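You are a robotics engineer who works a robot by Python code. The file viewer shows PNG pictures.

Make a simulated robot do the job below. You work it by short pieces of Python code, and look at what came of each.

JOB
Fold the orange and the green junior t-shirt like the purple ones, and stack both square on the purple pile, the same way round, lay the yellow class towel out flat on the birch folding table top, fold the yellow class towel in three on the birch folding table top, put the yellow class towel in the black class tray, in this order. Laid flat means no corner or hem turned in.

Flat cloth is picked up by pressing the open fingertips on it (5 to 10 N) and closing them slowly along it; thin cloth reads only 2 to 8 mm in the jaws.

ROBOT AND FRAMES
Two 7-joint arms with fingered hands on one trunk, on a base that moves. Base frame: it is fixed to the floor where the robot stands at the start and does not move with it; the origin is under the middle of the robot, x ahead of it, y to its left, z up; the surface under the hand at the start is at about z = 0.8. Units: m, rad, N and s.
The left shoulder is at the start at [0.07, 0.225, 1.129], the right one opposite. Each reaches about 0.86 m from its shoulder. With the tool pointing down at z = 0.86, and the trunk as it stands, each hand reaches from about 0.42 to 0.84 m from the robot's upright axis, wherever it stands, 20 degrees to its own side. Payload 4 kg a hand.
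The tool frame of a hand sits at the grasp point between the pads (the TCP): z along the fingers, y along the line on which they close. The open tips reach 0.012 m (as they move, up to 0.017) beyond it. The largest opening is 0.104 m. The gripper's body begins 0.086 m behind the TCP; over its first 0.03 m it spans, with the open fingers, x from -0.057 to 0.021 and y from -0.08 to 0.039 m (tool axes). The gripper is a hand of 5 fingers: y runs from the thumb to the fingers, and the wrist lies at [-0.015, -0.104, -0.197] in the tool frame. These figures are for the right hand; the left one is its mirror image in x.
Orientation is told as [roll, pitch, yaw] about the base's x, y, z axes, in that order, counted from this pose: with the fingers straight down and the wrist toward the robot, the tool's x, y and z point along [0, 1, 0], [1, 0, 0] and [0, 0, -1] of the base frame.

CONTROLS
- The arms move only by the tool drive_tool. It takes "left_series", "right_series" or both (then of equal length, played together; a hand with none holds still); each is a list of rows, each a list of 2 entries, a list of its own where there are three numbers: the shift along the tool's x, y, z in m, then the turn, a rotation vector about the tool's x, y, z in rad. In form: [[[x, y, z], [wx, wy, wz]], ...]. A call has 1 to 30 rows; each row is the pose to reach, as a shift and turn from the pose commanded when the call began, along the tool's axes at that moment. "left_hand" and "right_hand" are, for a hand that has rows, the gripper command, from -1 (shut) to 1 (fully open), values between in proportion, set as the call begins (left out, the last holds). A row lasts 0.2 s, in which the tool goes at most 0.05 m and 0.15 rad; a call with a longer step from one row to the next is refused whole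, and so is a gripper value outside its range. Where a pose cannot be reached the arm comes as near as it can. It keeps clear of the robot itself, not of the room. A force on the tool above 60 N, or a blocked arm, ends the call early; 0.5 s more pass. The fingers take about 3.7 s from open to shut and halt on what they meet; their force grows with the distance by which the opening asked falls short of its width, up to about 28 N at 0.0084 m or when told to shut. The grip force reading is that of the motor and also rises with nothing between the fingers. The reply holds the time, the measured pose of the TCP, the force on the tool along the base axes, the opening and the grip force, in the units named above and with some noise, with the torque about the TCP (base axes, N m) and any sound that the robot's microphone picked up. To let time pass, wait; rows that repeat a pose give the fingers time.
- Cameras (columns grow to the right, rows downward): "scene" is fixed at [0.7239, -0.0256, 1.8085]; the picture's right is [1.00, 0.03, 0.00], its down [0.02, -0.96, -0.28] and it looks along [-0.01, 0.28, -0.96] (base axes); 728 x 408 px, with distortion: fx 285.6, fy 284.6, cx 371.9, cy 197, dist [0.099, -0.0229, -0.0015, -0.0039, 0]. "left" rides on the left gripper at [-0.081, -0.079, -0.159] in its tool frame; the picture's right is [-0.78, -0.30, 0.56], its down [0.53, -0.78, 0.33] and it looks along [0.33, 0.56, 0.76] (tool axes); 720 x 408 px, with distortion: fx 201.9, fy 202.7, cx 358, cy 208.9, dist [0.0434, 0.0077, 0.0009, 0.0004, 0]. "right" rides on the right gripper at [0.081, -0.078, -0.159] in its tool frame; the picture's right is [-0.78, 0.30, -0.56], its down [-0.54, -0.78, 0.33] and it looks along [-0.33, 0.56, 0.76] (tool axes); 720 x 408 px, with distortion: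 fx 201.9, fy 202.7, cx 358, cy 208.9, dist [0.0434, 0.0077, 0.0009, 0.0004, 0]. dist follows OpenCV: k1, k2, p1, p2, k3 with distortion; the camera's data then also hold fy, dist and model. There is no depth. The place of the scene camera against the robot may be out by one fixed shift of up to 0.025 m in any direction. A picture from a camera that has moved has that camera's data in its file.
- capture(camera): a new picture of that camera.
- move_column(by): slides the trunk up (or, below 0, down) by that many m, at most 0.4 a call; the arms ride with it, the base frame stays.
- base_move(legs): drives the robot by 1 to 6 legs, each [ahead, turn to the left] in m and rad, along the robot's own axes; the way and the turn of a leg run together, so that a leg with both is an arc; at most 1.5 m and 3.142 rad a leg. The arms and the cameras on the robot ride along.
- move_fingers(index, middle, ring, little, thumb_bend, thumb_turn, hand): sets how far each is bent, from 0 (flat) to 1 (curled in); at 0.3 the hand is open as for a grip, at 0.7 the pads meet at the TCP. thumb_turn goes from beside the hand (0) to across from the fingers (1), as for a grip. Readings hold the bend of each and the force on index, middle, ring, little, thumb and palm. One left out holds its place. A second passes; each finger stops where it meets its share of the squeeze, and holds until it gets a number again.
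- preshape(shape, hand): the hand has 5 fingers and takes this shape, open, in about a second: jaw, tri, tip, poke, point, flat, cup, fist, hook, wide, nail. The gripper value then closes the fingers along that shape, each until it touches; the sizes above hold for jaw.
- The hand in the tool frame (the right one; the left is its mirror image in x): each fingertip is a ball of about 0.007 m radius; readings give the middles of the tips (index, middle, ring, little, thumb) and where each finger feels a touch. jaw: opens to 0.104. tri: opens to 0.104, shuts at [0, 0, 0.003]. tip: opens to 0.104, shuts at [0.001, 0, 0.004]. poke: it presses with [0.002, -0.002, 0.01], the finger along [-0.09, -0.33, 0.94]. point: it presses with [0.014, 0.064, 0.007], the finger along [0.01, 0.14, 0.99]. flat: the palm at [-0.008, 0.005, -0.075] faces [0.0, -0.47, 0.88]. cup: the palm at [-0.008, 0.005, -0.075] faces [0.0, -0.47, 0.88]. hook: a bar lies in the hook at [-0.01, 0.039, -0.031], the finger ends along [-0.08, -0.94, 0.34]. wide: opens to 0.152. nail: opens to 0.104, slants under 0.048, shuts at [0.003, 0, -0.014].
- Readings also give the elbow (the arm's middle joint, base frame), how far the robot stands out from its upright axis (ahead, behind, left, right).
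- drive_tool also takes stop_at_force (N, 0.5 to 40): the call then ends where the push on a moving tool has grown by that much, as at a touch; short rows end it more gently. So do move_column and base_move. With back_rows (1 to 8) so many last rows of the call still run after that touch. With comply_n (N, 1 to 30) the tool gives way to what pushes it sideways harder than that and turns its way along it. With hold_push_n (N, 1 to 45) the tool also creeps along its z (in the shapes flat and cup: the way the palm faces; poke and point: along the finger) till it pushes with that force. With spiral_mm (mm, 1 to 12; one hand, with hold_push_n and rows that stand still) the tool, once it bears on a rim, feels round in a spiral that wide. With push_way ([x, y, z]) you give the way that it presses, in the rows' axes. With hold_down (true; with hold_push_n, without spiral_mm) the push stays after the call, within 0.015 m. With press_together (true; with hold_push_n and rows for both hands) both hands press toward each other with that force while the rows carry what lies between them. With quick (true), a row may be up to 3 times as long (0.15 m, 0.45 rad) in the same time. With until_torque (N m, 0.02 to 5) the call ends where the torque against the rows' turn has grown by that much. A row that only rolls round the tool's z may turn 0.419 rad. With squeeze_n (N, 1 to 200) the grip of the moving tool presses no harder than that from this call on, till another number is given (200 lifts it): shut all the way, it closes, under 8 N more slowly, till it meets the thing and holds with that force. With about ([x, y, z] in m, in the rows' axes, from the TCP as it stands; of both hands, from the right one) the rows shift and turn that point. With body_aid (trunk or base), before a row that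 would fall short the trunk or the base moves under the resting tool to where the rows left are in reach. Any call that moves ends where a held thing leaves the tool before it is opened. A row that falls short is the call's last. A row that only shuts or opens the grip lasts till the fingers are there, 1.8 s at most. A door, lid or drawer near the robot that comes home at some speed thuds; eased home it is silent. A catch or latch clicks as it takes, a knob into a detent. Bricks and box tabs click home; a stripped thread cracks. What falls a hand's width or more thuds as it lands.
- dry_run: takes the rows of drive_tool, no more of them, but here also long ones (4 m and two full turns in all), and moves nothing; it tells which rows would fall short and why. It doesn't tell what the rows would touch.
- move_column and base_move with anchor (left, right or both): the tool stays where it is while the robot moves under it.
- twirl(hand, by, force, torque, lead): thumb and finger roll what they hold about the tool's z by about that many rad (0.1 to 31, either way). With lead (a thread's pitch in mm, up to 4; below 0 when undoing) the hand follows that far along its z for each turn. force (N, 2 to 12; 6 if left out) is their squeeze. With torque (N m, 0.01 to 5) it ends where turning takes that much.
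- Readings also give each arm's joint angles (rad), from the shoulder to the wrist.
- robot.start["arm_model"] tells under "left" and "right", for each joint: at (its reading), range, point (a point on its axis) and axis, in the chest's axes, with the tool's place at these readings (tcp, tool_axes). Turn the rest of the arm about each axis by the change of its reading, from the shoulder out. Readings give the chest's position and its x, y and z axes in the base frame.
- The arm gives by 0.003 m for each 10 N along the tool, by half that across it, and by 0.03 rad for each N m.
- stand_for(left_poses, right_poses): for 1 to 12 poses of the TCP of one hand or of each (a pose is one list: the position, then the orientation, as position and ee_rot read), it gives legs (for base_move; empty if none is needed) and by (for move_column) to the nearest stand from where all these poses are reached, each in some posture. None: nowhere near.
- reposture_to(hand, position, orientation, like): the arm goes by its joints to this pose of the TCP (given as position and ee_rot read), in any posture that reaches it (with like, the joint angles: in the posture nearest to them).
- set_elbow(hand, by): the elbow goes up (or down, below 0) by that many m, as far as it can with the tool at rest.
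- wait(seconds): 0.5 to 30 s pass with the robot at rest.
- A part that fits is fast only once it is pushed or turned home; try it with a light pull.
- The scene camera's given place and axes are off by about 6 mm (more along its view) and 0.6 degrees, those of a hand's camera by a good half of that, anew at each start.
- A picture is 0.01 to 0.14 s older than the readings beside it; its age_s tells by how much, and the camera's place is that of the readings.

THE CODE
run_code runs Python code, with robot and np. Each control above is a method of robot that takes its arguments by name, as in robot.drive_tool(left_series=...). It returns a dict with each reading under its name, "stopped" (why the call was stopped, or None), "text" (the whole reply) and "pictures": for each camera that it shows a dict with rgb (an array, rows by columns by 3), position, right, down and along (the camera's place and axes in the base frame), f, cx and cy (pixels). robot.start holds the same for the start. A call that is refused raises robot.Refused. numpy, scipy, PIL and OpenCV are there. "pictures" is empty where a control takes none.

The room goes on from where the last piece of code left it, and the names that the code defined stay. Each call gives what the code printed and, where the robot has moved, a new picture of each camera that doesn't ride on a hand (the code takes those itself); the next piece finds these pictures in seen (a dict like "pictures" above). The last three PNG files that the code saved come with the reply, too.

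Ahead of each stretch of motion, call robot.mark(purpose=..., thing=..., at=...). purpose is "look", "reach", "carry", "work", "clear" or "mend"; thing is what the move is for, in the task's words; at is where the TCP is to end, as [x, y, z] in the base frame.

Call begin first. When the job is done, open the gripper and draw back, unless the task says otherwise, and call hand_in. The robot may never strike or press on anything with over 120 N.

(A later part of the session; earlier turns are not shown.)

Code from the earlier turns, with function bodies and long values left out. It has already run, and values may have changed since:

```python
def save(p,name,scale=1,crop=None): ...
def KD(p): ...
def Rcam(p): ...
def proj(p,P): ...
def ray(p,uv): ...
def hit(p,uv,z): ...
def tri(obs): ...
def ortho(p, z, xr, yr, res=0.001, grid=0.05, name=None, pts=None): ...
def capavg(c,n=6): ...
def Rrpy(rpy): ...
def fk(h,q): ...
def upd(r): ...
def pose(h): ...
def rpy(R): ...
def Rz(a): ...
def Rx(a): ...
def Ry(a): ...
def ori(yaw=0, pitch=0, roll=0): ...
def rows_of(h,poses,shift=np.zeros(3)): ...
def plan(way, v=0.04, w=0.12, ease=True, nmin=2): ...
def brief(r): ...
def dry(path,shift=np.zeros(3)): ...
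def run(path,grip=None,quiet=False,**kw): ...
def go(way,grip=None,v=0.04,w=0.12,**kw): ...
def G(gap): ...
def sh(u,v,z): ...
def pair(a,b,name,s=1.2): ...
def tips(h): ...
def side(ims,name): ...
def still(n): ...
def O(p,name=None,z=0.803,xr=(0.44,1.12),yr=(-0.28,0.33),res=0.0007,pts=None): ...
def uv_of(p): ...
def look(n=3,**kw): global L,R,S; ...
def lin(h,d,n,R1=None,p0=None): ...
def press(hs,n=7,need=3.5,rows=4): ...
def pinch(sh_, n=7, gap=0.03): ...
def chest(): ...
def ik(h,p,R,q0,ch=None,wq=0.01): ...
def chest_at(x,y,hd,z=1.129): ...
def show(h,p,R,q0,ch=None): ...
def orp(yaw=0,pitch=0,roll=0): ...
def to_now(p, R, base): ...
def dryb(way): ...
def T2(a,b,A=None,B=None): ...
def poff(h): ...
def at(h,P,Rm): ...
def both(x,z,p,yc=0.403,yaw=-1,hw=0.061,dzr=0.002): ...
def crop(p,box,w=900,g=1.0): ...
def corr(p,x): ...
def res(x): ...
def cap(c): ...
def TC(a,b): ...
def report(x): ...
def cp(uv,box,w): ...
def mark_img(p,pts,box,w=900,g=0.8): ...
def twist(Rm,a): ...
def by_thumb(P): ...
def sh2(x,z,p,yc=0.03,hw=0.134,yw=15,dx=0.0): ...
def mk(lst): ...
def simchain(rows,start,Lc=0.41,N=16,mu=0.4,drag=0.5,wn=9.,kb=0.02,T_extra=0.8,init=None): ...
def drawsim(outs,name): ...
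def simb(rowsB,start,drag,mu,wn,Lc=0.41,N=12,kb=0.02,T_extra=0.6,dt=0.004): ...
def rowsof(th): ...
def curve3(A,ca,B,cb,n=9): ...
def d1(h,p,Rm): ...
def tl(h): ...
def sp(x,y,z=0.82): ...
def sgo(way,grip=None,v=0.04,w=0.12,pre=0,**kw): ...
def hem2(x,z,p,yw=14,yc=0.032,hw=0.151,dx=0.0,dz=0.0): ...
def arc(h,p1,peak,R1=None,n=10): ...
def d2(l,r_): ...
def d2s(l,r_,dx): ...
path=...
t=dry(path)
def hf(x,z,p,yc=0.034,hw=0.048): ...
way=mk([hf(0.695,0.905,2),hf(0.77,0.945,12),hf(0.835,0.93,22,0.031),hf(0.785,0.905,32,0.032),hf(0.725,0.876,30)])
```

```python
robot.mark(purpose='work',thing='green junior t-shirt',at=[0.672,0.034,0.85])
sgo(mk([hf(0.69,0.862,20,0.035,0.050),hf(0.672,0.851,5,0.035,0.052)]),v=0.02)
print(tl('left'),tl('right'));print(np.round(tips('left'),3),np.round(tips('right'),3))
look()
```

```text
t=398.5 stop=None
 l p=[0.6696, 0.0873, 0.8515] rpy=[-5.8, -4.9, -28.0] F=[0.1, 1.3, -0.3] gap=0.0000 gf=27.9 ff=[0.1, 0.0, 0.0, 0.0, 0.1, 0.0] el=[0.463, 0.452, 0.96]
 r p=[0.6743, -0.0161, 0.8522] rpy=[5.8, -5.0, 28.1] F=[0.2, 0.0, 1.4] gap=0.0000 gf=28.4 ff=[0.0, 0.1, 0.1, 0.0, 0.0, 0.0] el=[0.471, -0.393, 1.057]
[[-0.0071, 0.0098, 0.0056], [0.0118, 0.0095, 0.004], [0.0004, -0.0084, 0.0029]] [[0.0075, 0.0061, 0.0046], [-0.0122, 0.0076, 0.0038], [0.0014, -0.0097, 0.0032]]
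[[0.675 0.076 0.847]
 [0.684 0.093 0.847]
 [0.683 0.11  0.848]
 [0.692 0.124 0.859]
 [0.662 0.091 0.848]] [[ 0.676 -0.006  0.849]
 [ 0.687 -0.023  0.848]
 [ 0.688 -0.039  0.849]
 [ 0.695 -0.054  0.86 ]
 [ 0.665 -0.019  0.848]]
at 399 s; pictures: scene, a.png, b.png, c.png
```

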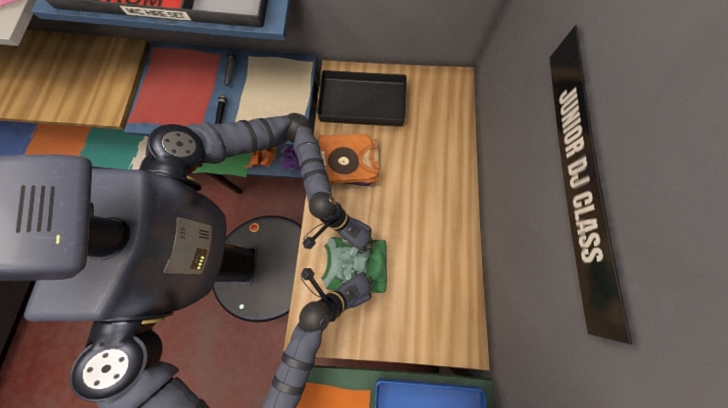

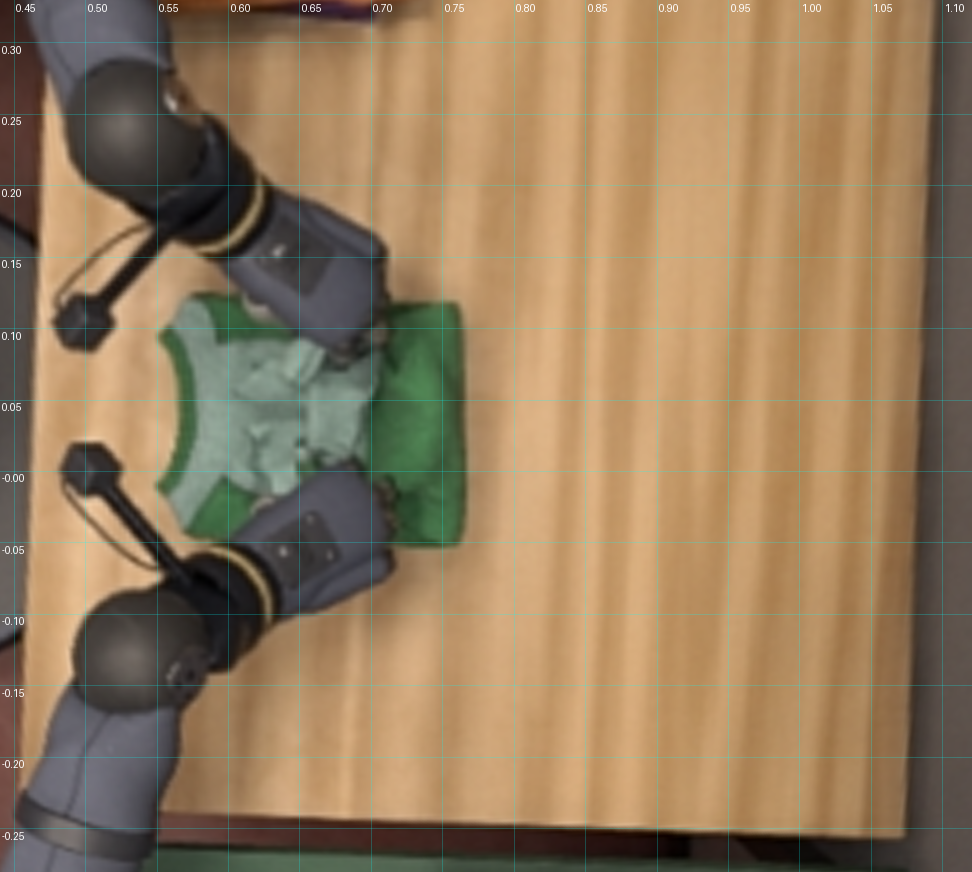

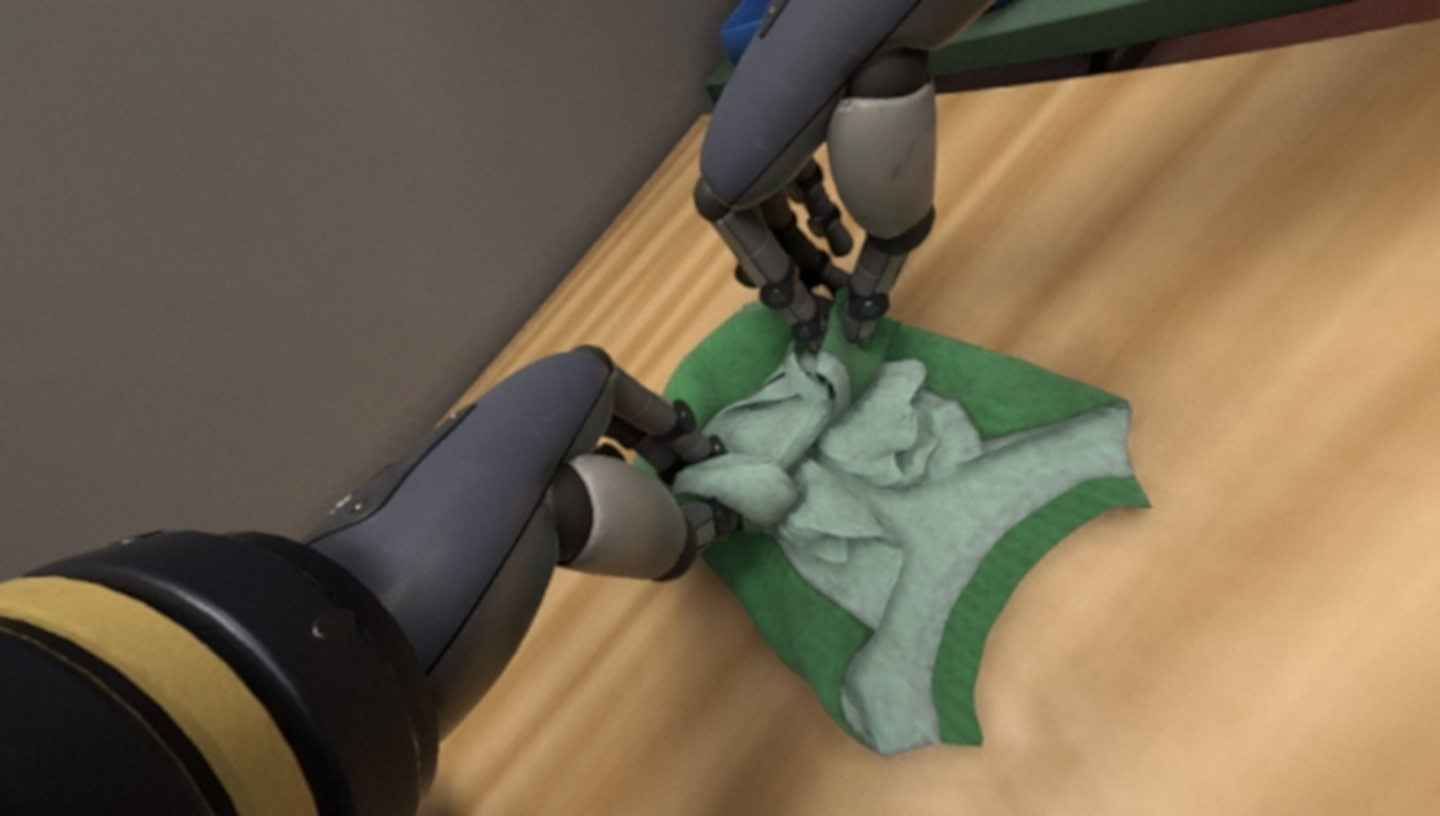

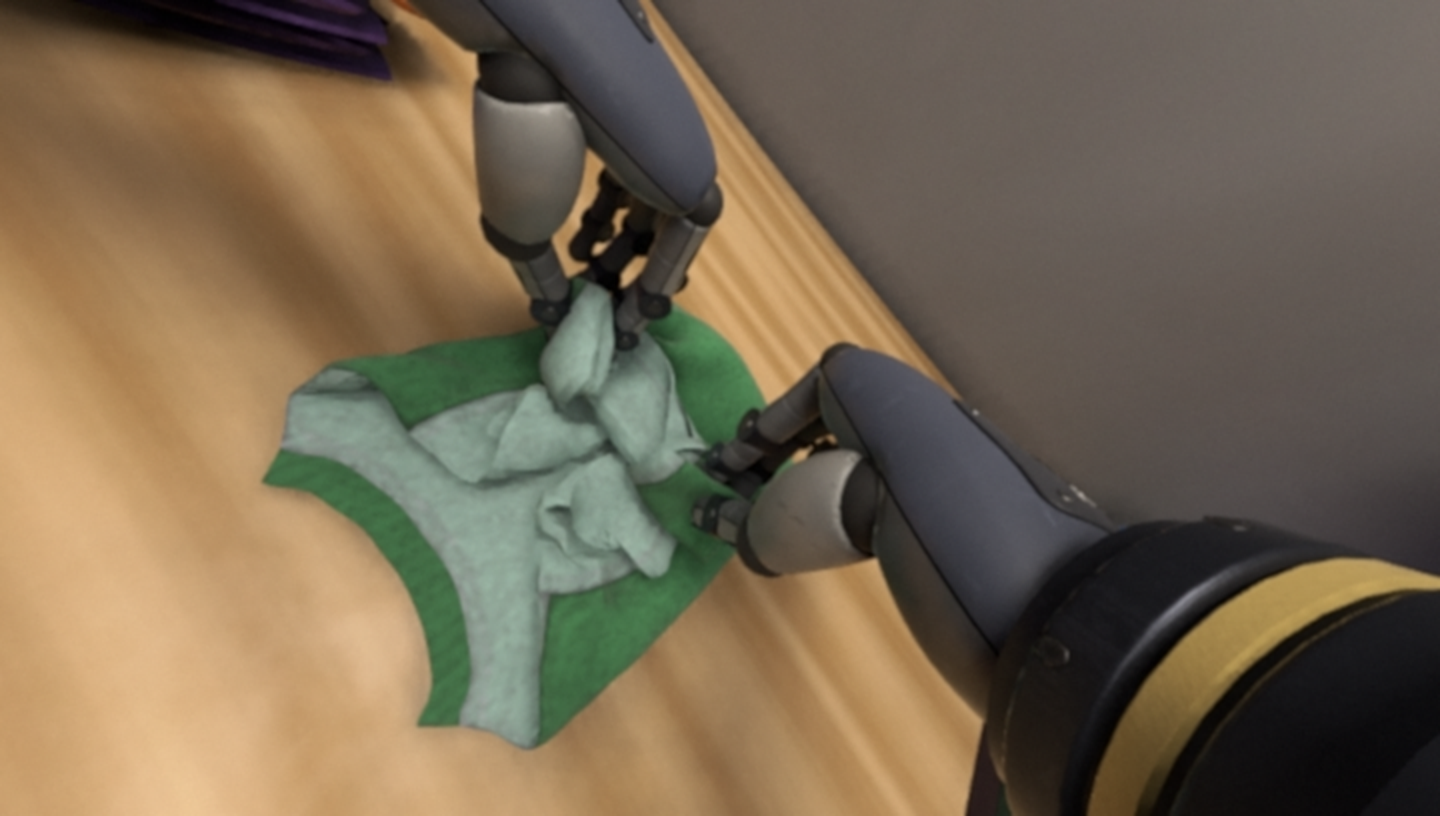

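```python
def hf2(x,z,p,yc=0.035,hw=0.052,rl=8):
    return ((x-0.0025,yc+hw,z),ori(-28,p,-rl)),((x+0.0025,yc-hw,z+0.001),ori(28,p,rl))
robot.mark(purpose='work',thing='green junior t-shirt',at=[0.67,0.035,0.842])
sgo(mk([hf2(0.671,0.846,0),hf2(0.668,0.842,-8)]),grip={'left':G(0.04),'right':G(0.04)},v=0.004,w=0.05,pre=2)
print(np.round(tips('left'),3),np.round(tips('right'),3))
look()
```

```text
t=401.5 stop=None
 l p=[0.666, 0.0871, 0.8421] rpy=[-7.7, 8.0, -27.8] F=[0.8, 1.6, 1.7] gap=0.0416 gf=0.0 ff=[0.1, 0.0, 0.0, 0.0, 0.0, 0.0] el=[0.486, 0.43, 0.97]
 r p=[0.6707, -0.0178, 0.8432] rpy=[8.1, 7.8, 28.0] F=[-0.4, 1.3, 1.8] gap=0.0406 gf=0.1 ff=[0.1, 0.0, 0.0, 0.1, 0.0, 0.1] el=[0.492, -0.373, 1.068]
[[0.686 0.069 0.836]
 [0.694 0.084 0.833]
 [0.703 0.099 0.835]
 [0.712 0.111 0.844]
 [0.641 0.1   0.843]] [[ 0.691 -0.     0.837]
 [ 0.699 -0.015  0.834]
 [ 0.707 -0.028  0.836]
 [ 0.718 -0.042  0.845]
 [ 0.645 -0.031  0.844]]
at 402 s; pictures: scene, a.png, b.png, c.png
```

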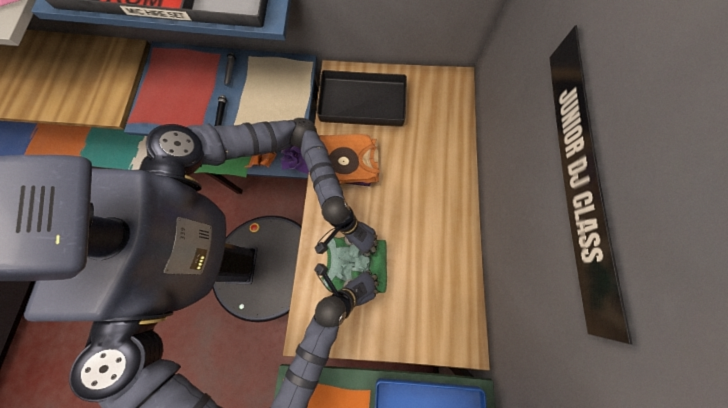

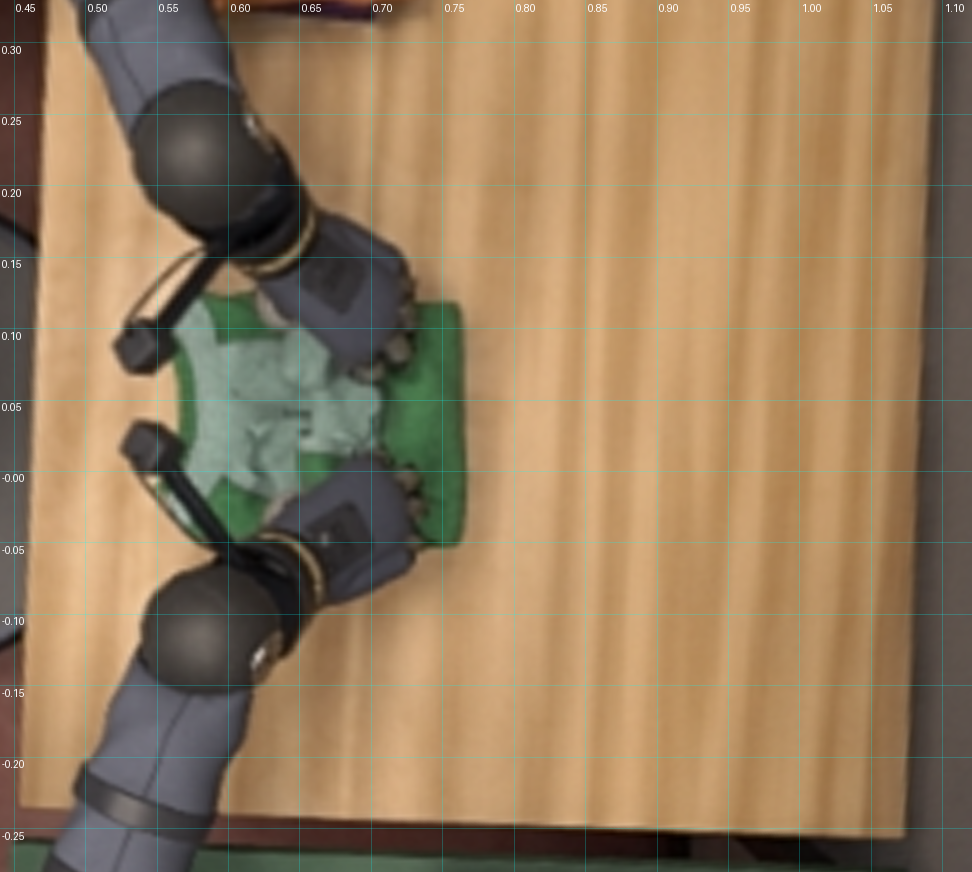

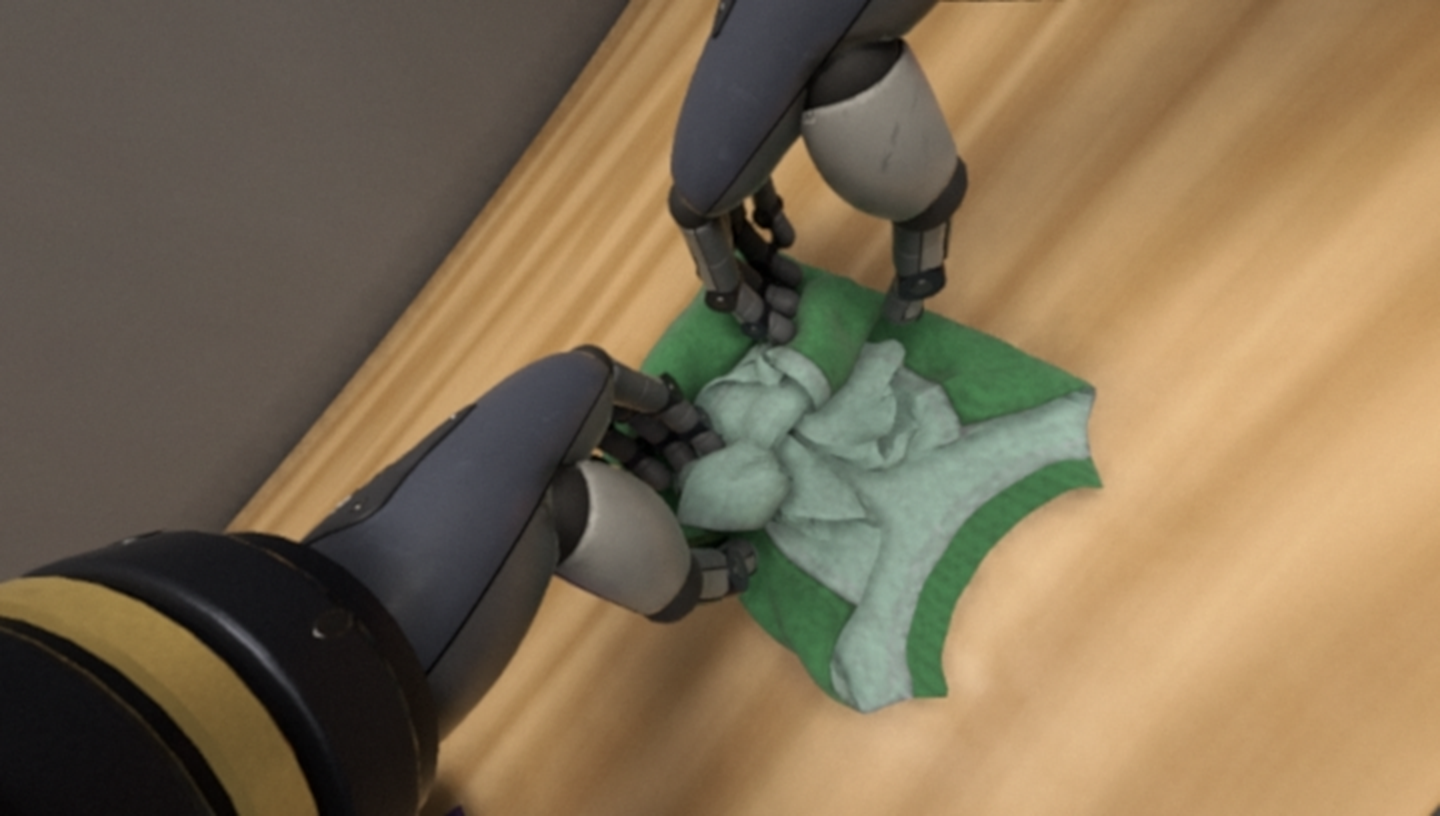

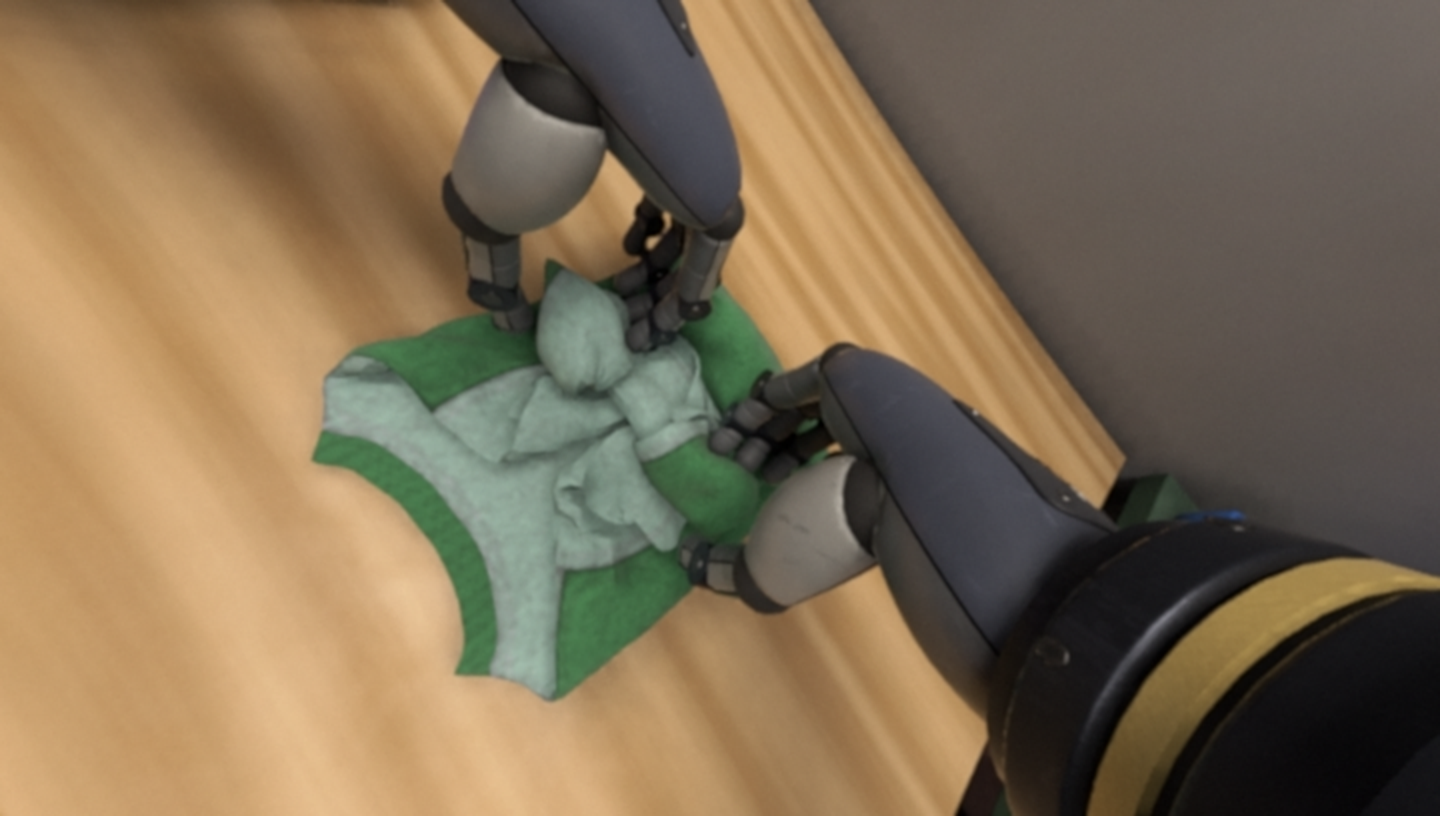

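```python
robot.mark(purpose='work',thing='green junior t-shirt',at=[0.62,0.035,0.836])
sgo(mk([hf2(0.660,0.837,-10),hf2(0.615,0.835,-12,rl=9)]),grip={'left':G(0.05),'right':G(0.05)},v=0.012,w=0.05)
print(np.round(tips('left'),3),np.round(tips('right'),3))
look()
```

```text
t=403.6 stop=None
 l p=[0.613, 0.0871, 0.8368] rpy=[-9.3, 11.3, -28.1] F=[1.8, 1.2, 2.6] gap=0.0507 gf=0.1 ff=[0.0, 0.0, 0.1, 0.0, 0.1, 0.0] el=[0.474, 0.439, 0.961]
 r p=[0.6171, -0.017, 0.8368] rpy=[9.0, 12.0, 28.0] F=[-0.3, -0.5, 1.7] gap=0.0504 gf=0.0 ff=[0.1, 0.0, 0.1, 0.0, 0.0, 0.1] el=[0.486, -0.38, 1.068]
[[0.637 0.067 0.828]
 [0.645 0.082 0.826]
 [0.653 0.098 0.826]
 [0.664 0.11  0.835]
 [0.584 0.102 0.84 ]] [[ 0.641  0.003  0.828]
 [ 0.648 -0.012  0.825]
 [ 0.657 -0.026  0.826]
 [ 0.669 -0.039  0.834]
 [ 0.588 -0.032  0.841]]
at 404 s; pictures: scene, a.png, b.png, c.png
```

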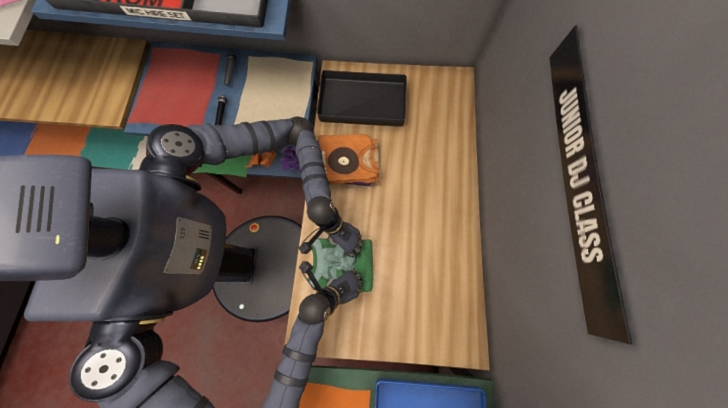

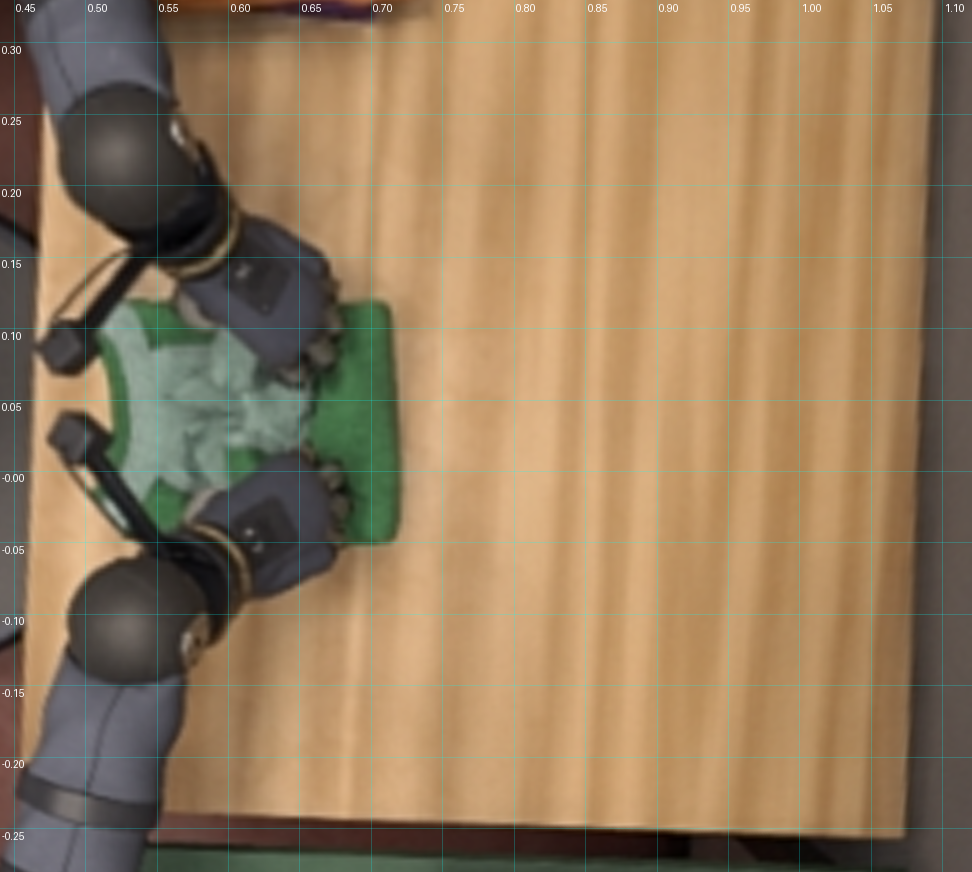

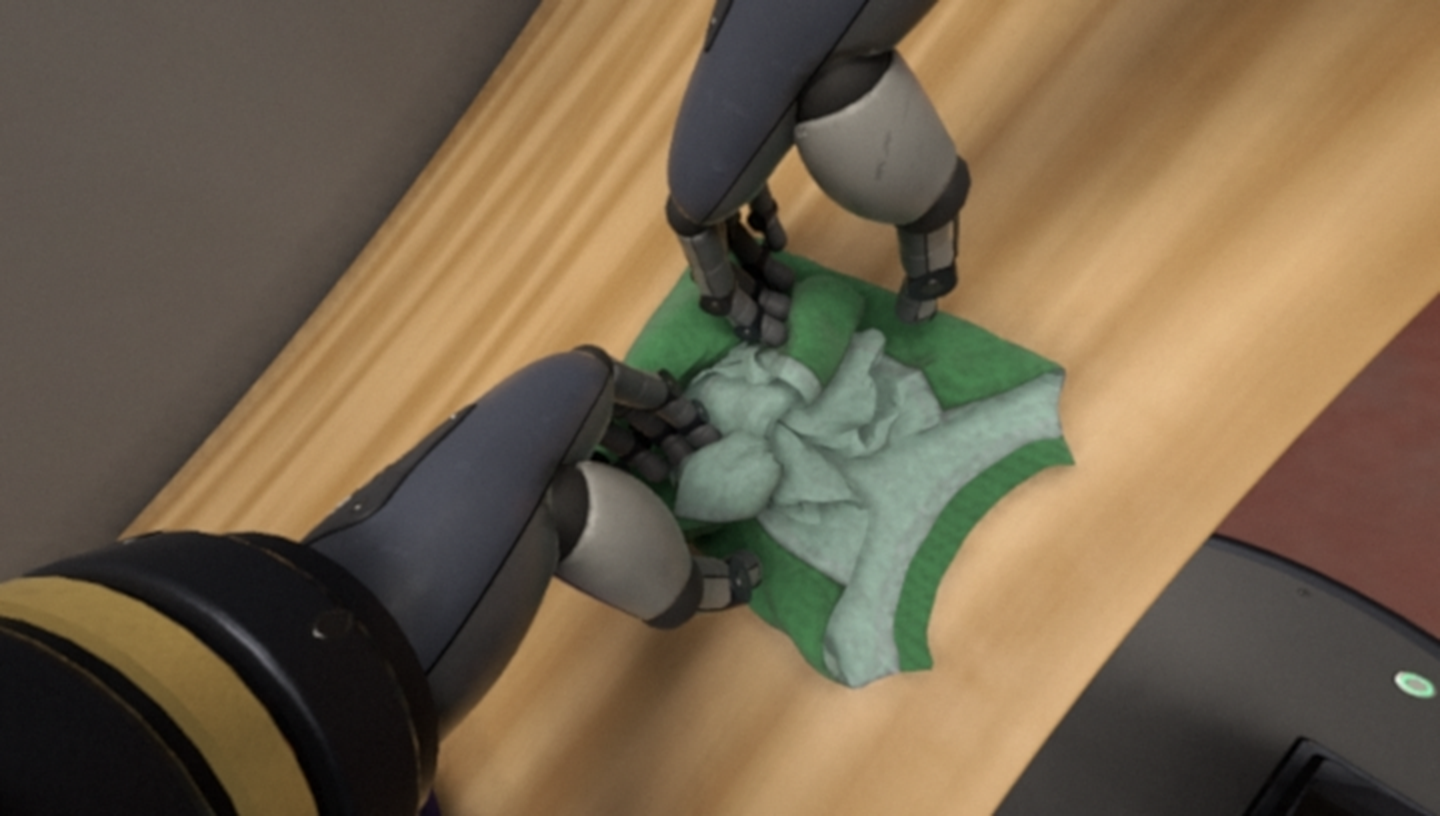

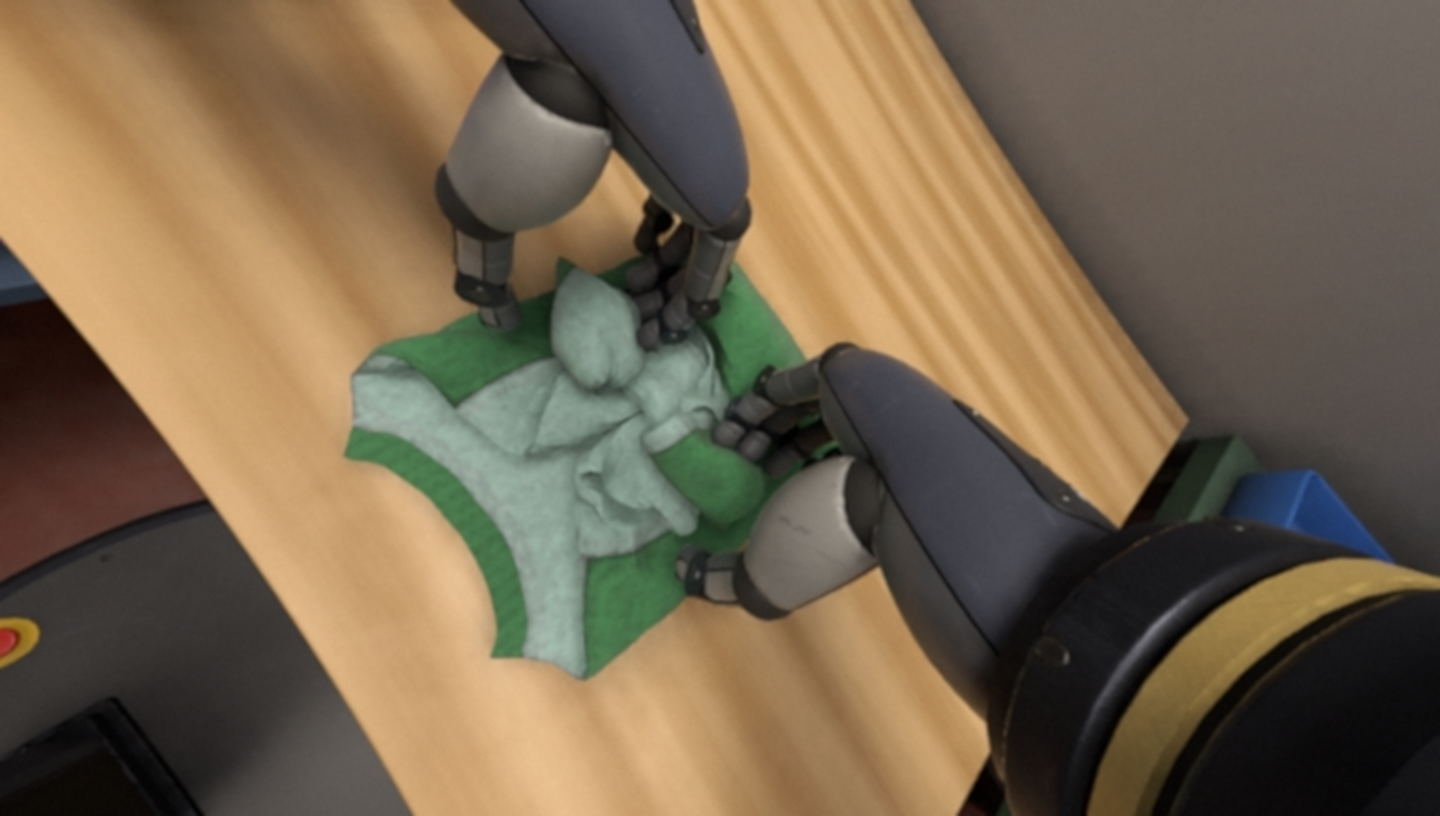

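```python
robot.mark(purpose='work',thing='green junior t-shirt',at=[0.575,0.035,0.855])
sgo(mk([hf2(0.607,0.846,-12,rl=9),hf2(0.594,0.853,-12,rl=9),hf2(0.575,0.856,-12,rl=9)]),v=0.012,w=0.05)
print(np.round(tips('left'),3),np.round(tips('right'),3))
look()
```

```text
t=405.4 stop=None
 l p=[0.5724, 0.0871, 0.8546] rpy=[-9.1, 12.7, -28.0] F=[1.7, 0.1, -0.2] gap=0.0504 gf=0.1 ff=[0.1, 0.0, 0.1, 0.0, 0.0, 0.0] el=[0.473, 0.441, 0.963]
 r p=[0.578, -0.0175, 0.8562] rpy=[9.0, 12.1, 28.0] F=[1.0, 0.9, 0.6] gap=0.0504 gf=0.2 ff=[0.0, 0.0, 0.1, 0.1, 0.0, 0.1] el=[0.478, -0.39, 1.073]
[[0.596 0.067 0.845]
 [0.604 0.082 0.843]
 [0.612 0.098 0.843]
 [0.624 0.11  0.852]
 [0.543 0.102 0.859]] [[ 0.602  0.003  0.847]
 [ 0.609 -0.012  0.844]
 [ 0.618 -0.027  0.845]
 [ 0.63  -0.039  0.854]
 [ 0.548 -0.032  0.861]]
at 405 s; pictures: scene, a.png, b.png, c.png
```

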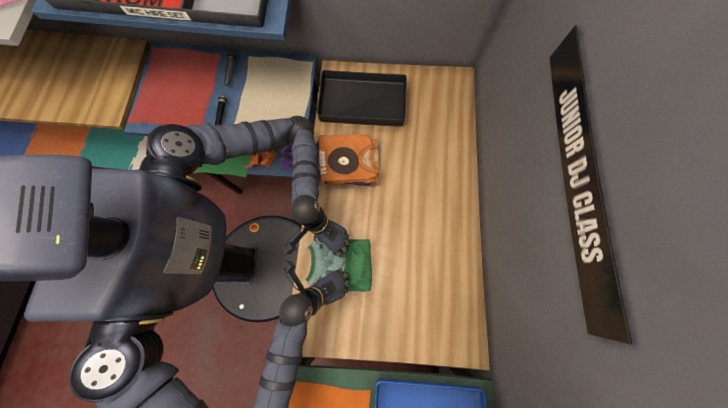

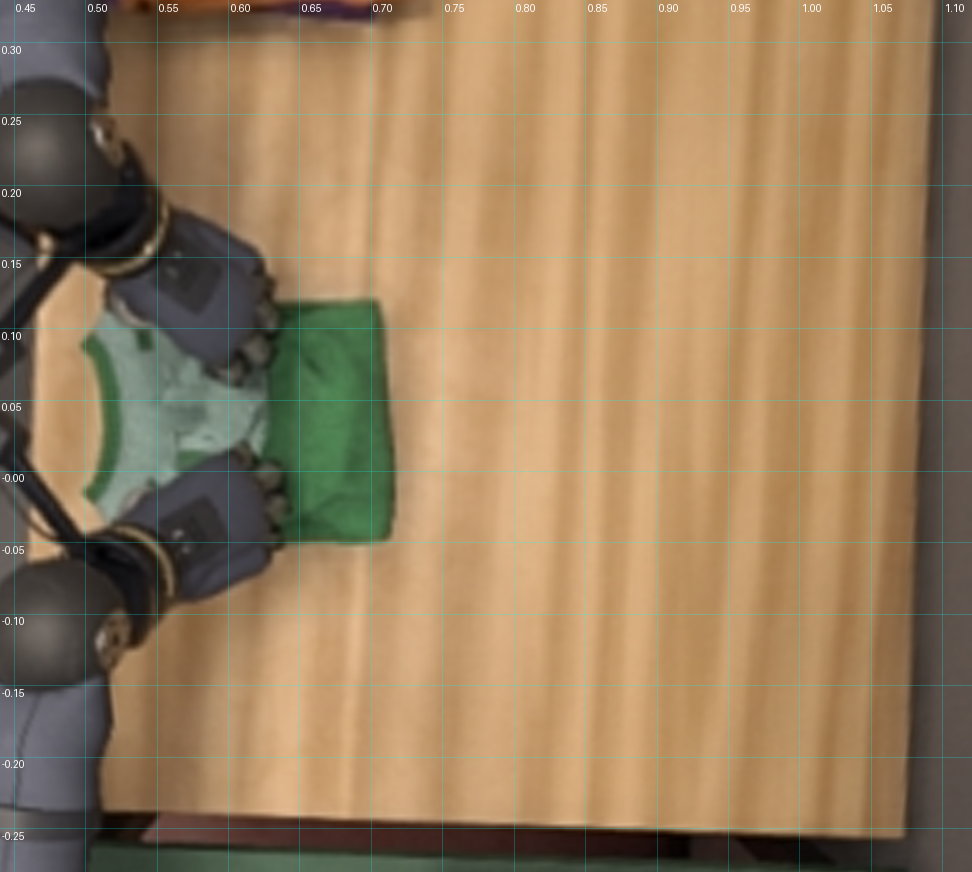

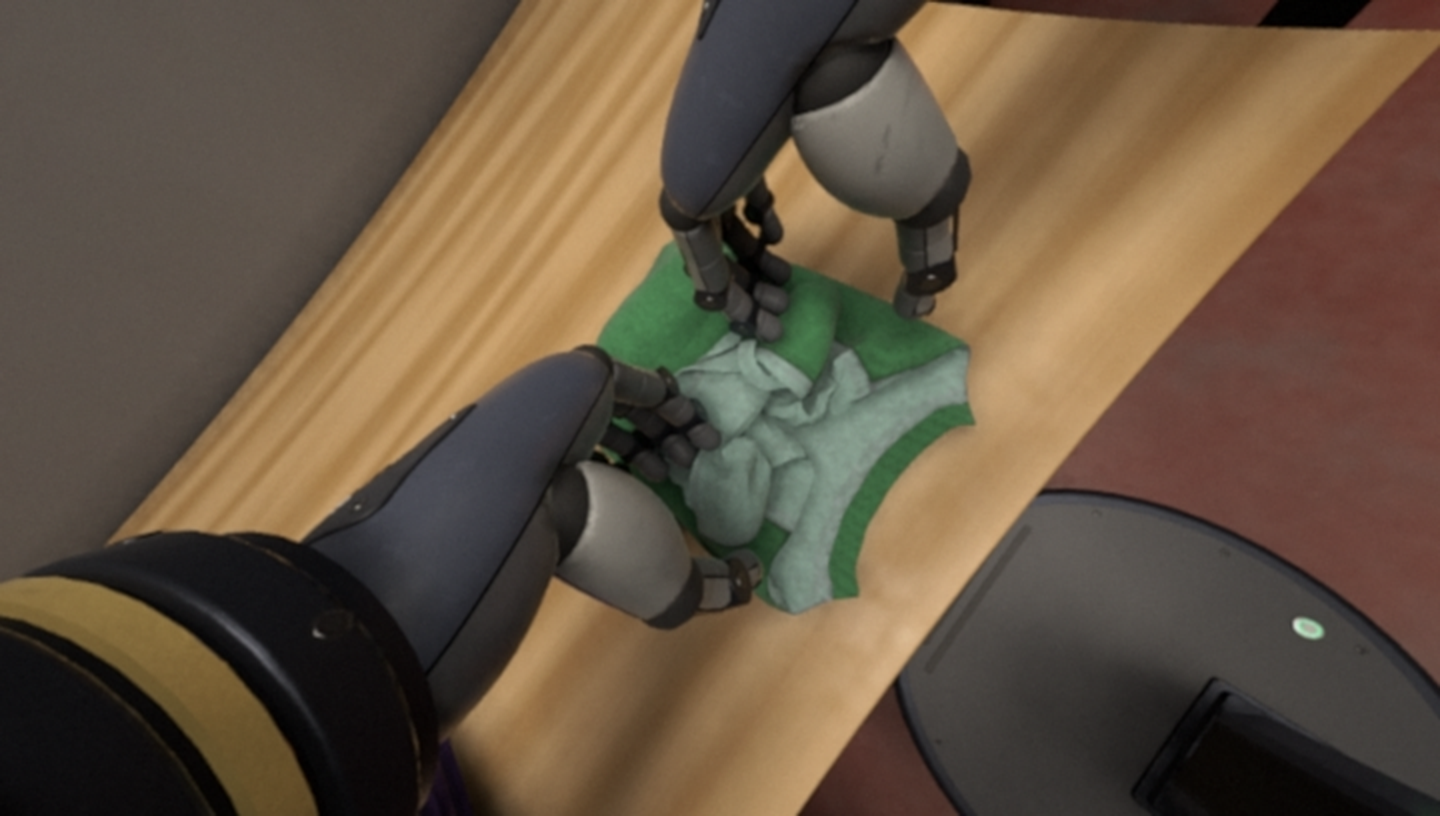

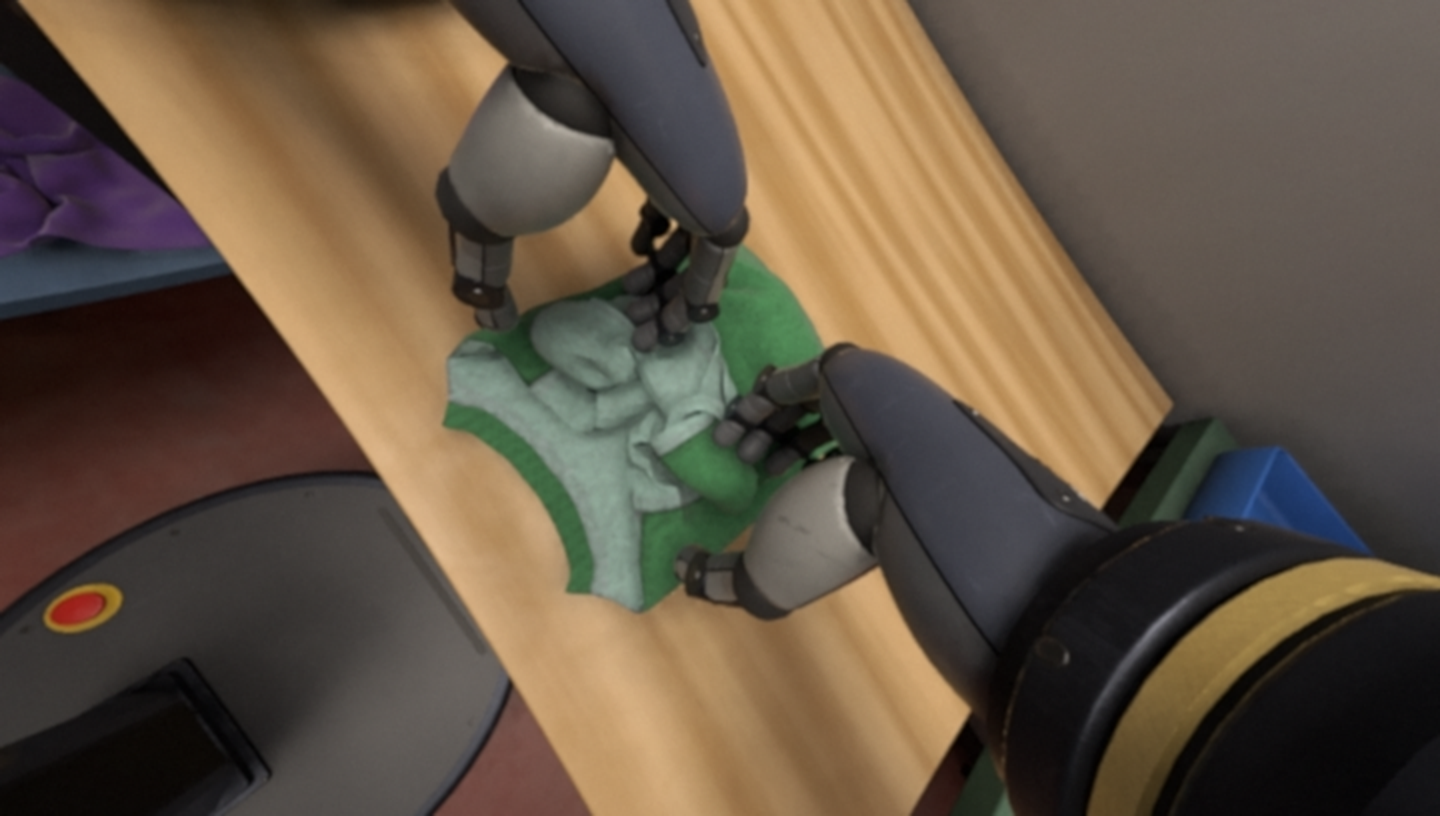

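```python
way=mk([hf2(0.56,0.853,-12,rl=9),hf2(0.535,0.849,-12,rl=9)])
t=dry(plan(way,0.012,0.05));print(t[:400])
if t.startswith('every'):
    robot.mark(purpose='work',thing='green junior t-shirt',at=[0.535,0.035,0.849])
    sgo(way,v=0.012,w=0.05)
    print(np.round(tips('left'),3),np.round(tips('right'),3))
    look()
```

```text
every row is in reach
left fingertips at the last pose, as now bent (base frame): [[0.556, 0.067, 0.839], [0.563, 0.082, 0.837], [0.572, 0.097, 0.838], [0.583, 0.11, 0.847], [0.503, 0.102, 0.853]]
right fingertips at the last pose, as now bent (base frame): [[0.561, 0.004, 0.841], [0.569, -0.011, 0.838], [0.577, -0.026, 0.839], [0.589, -0.039, 0.848], [0.508, -0.031, 0.854]]
t=407.2 stop=None
 l p=[0.5321, 0.0873, 0.8492] rpy=[-8.9, 12.2, -28.0] F=[2.6, 1.4, 0.2] gap=0.0512 gf=0.0 ff=[0.0, 0.1, 0.1, 0.0, 0.0, 0.0] el=[0.464, 0.447, 0.956]
 r p=[0.5372, -0.017, 0.8505] rpy=[9.0, 12.1, 28.0] F=[-0.6, -0.2, -0.1] gap=0.0504 gf=0.1 ff=[0.1, 0.1, 0.0, 0.0, 0.1, 0.0] el=[0.471, -0.395, 1.065]
[[0.556 0.068 0.839]
 [0.564 0.082 0.838]
 [0.572 0.098 0.838]
 [0.583 0.111 0.847]
 [0.503 0.102 0.853]] [[ 0.561  0.003  0.842]
 [ 0.568 -0.012  0.838]
 [ 0.577 -0.026  0.84 ]
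 [ 0.589 -0.039  0.848]
 [ 0.508 -0.032  0.855]]
at 407 s; pictures: scene, a.png, b.png, c.png
```

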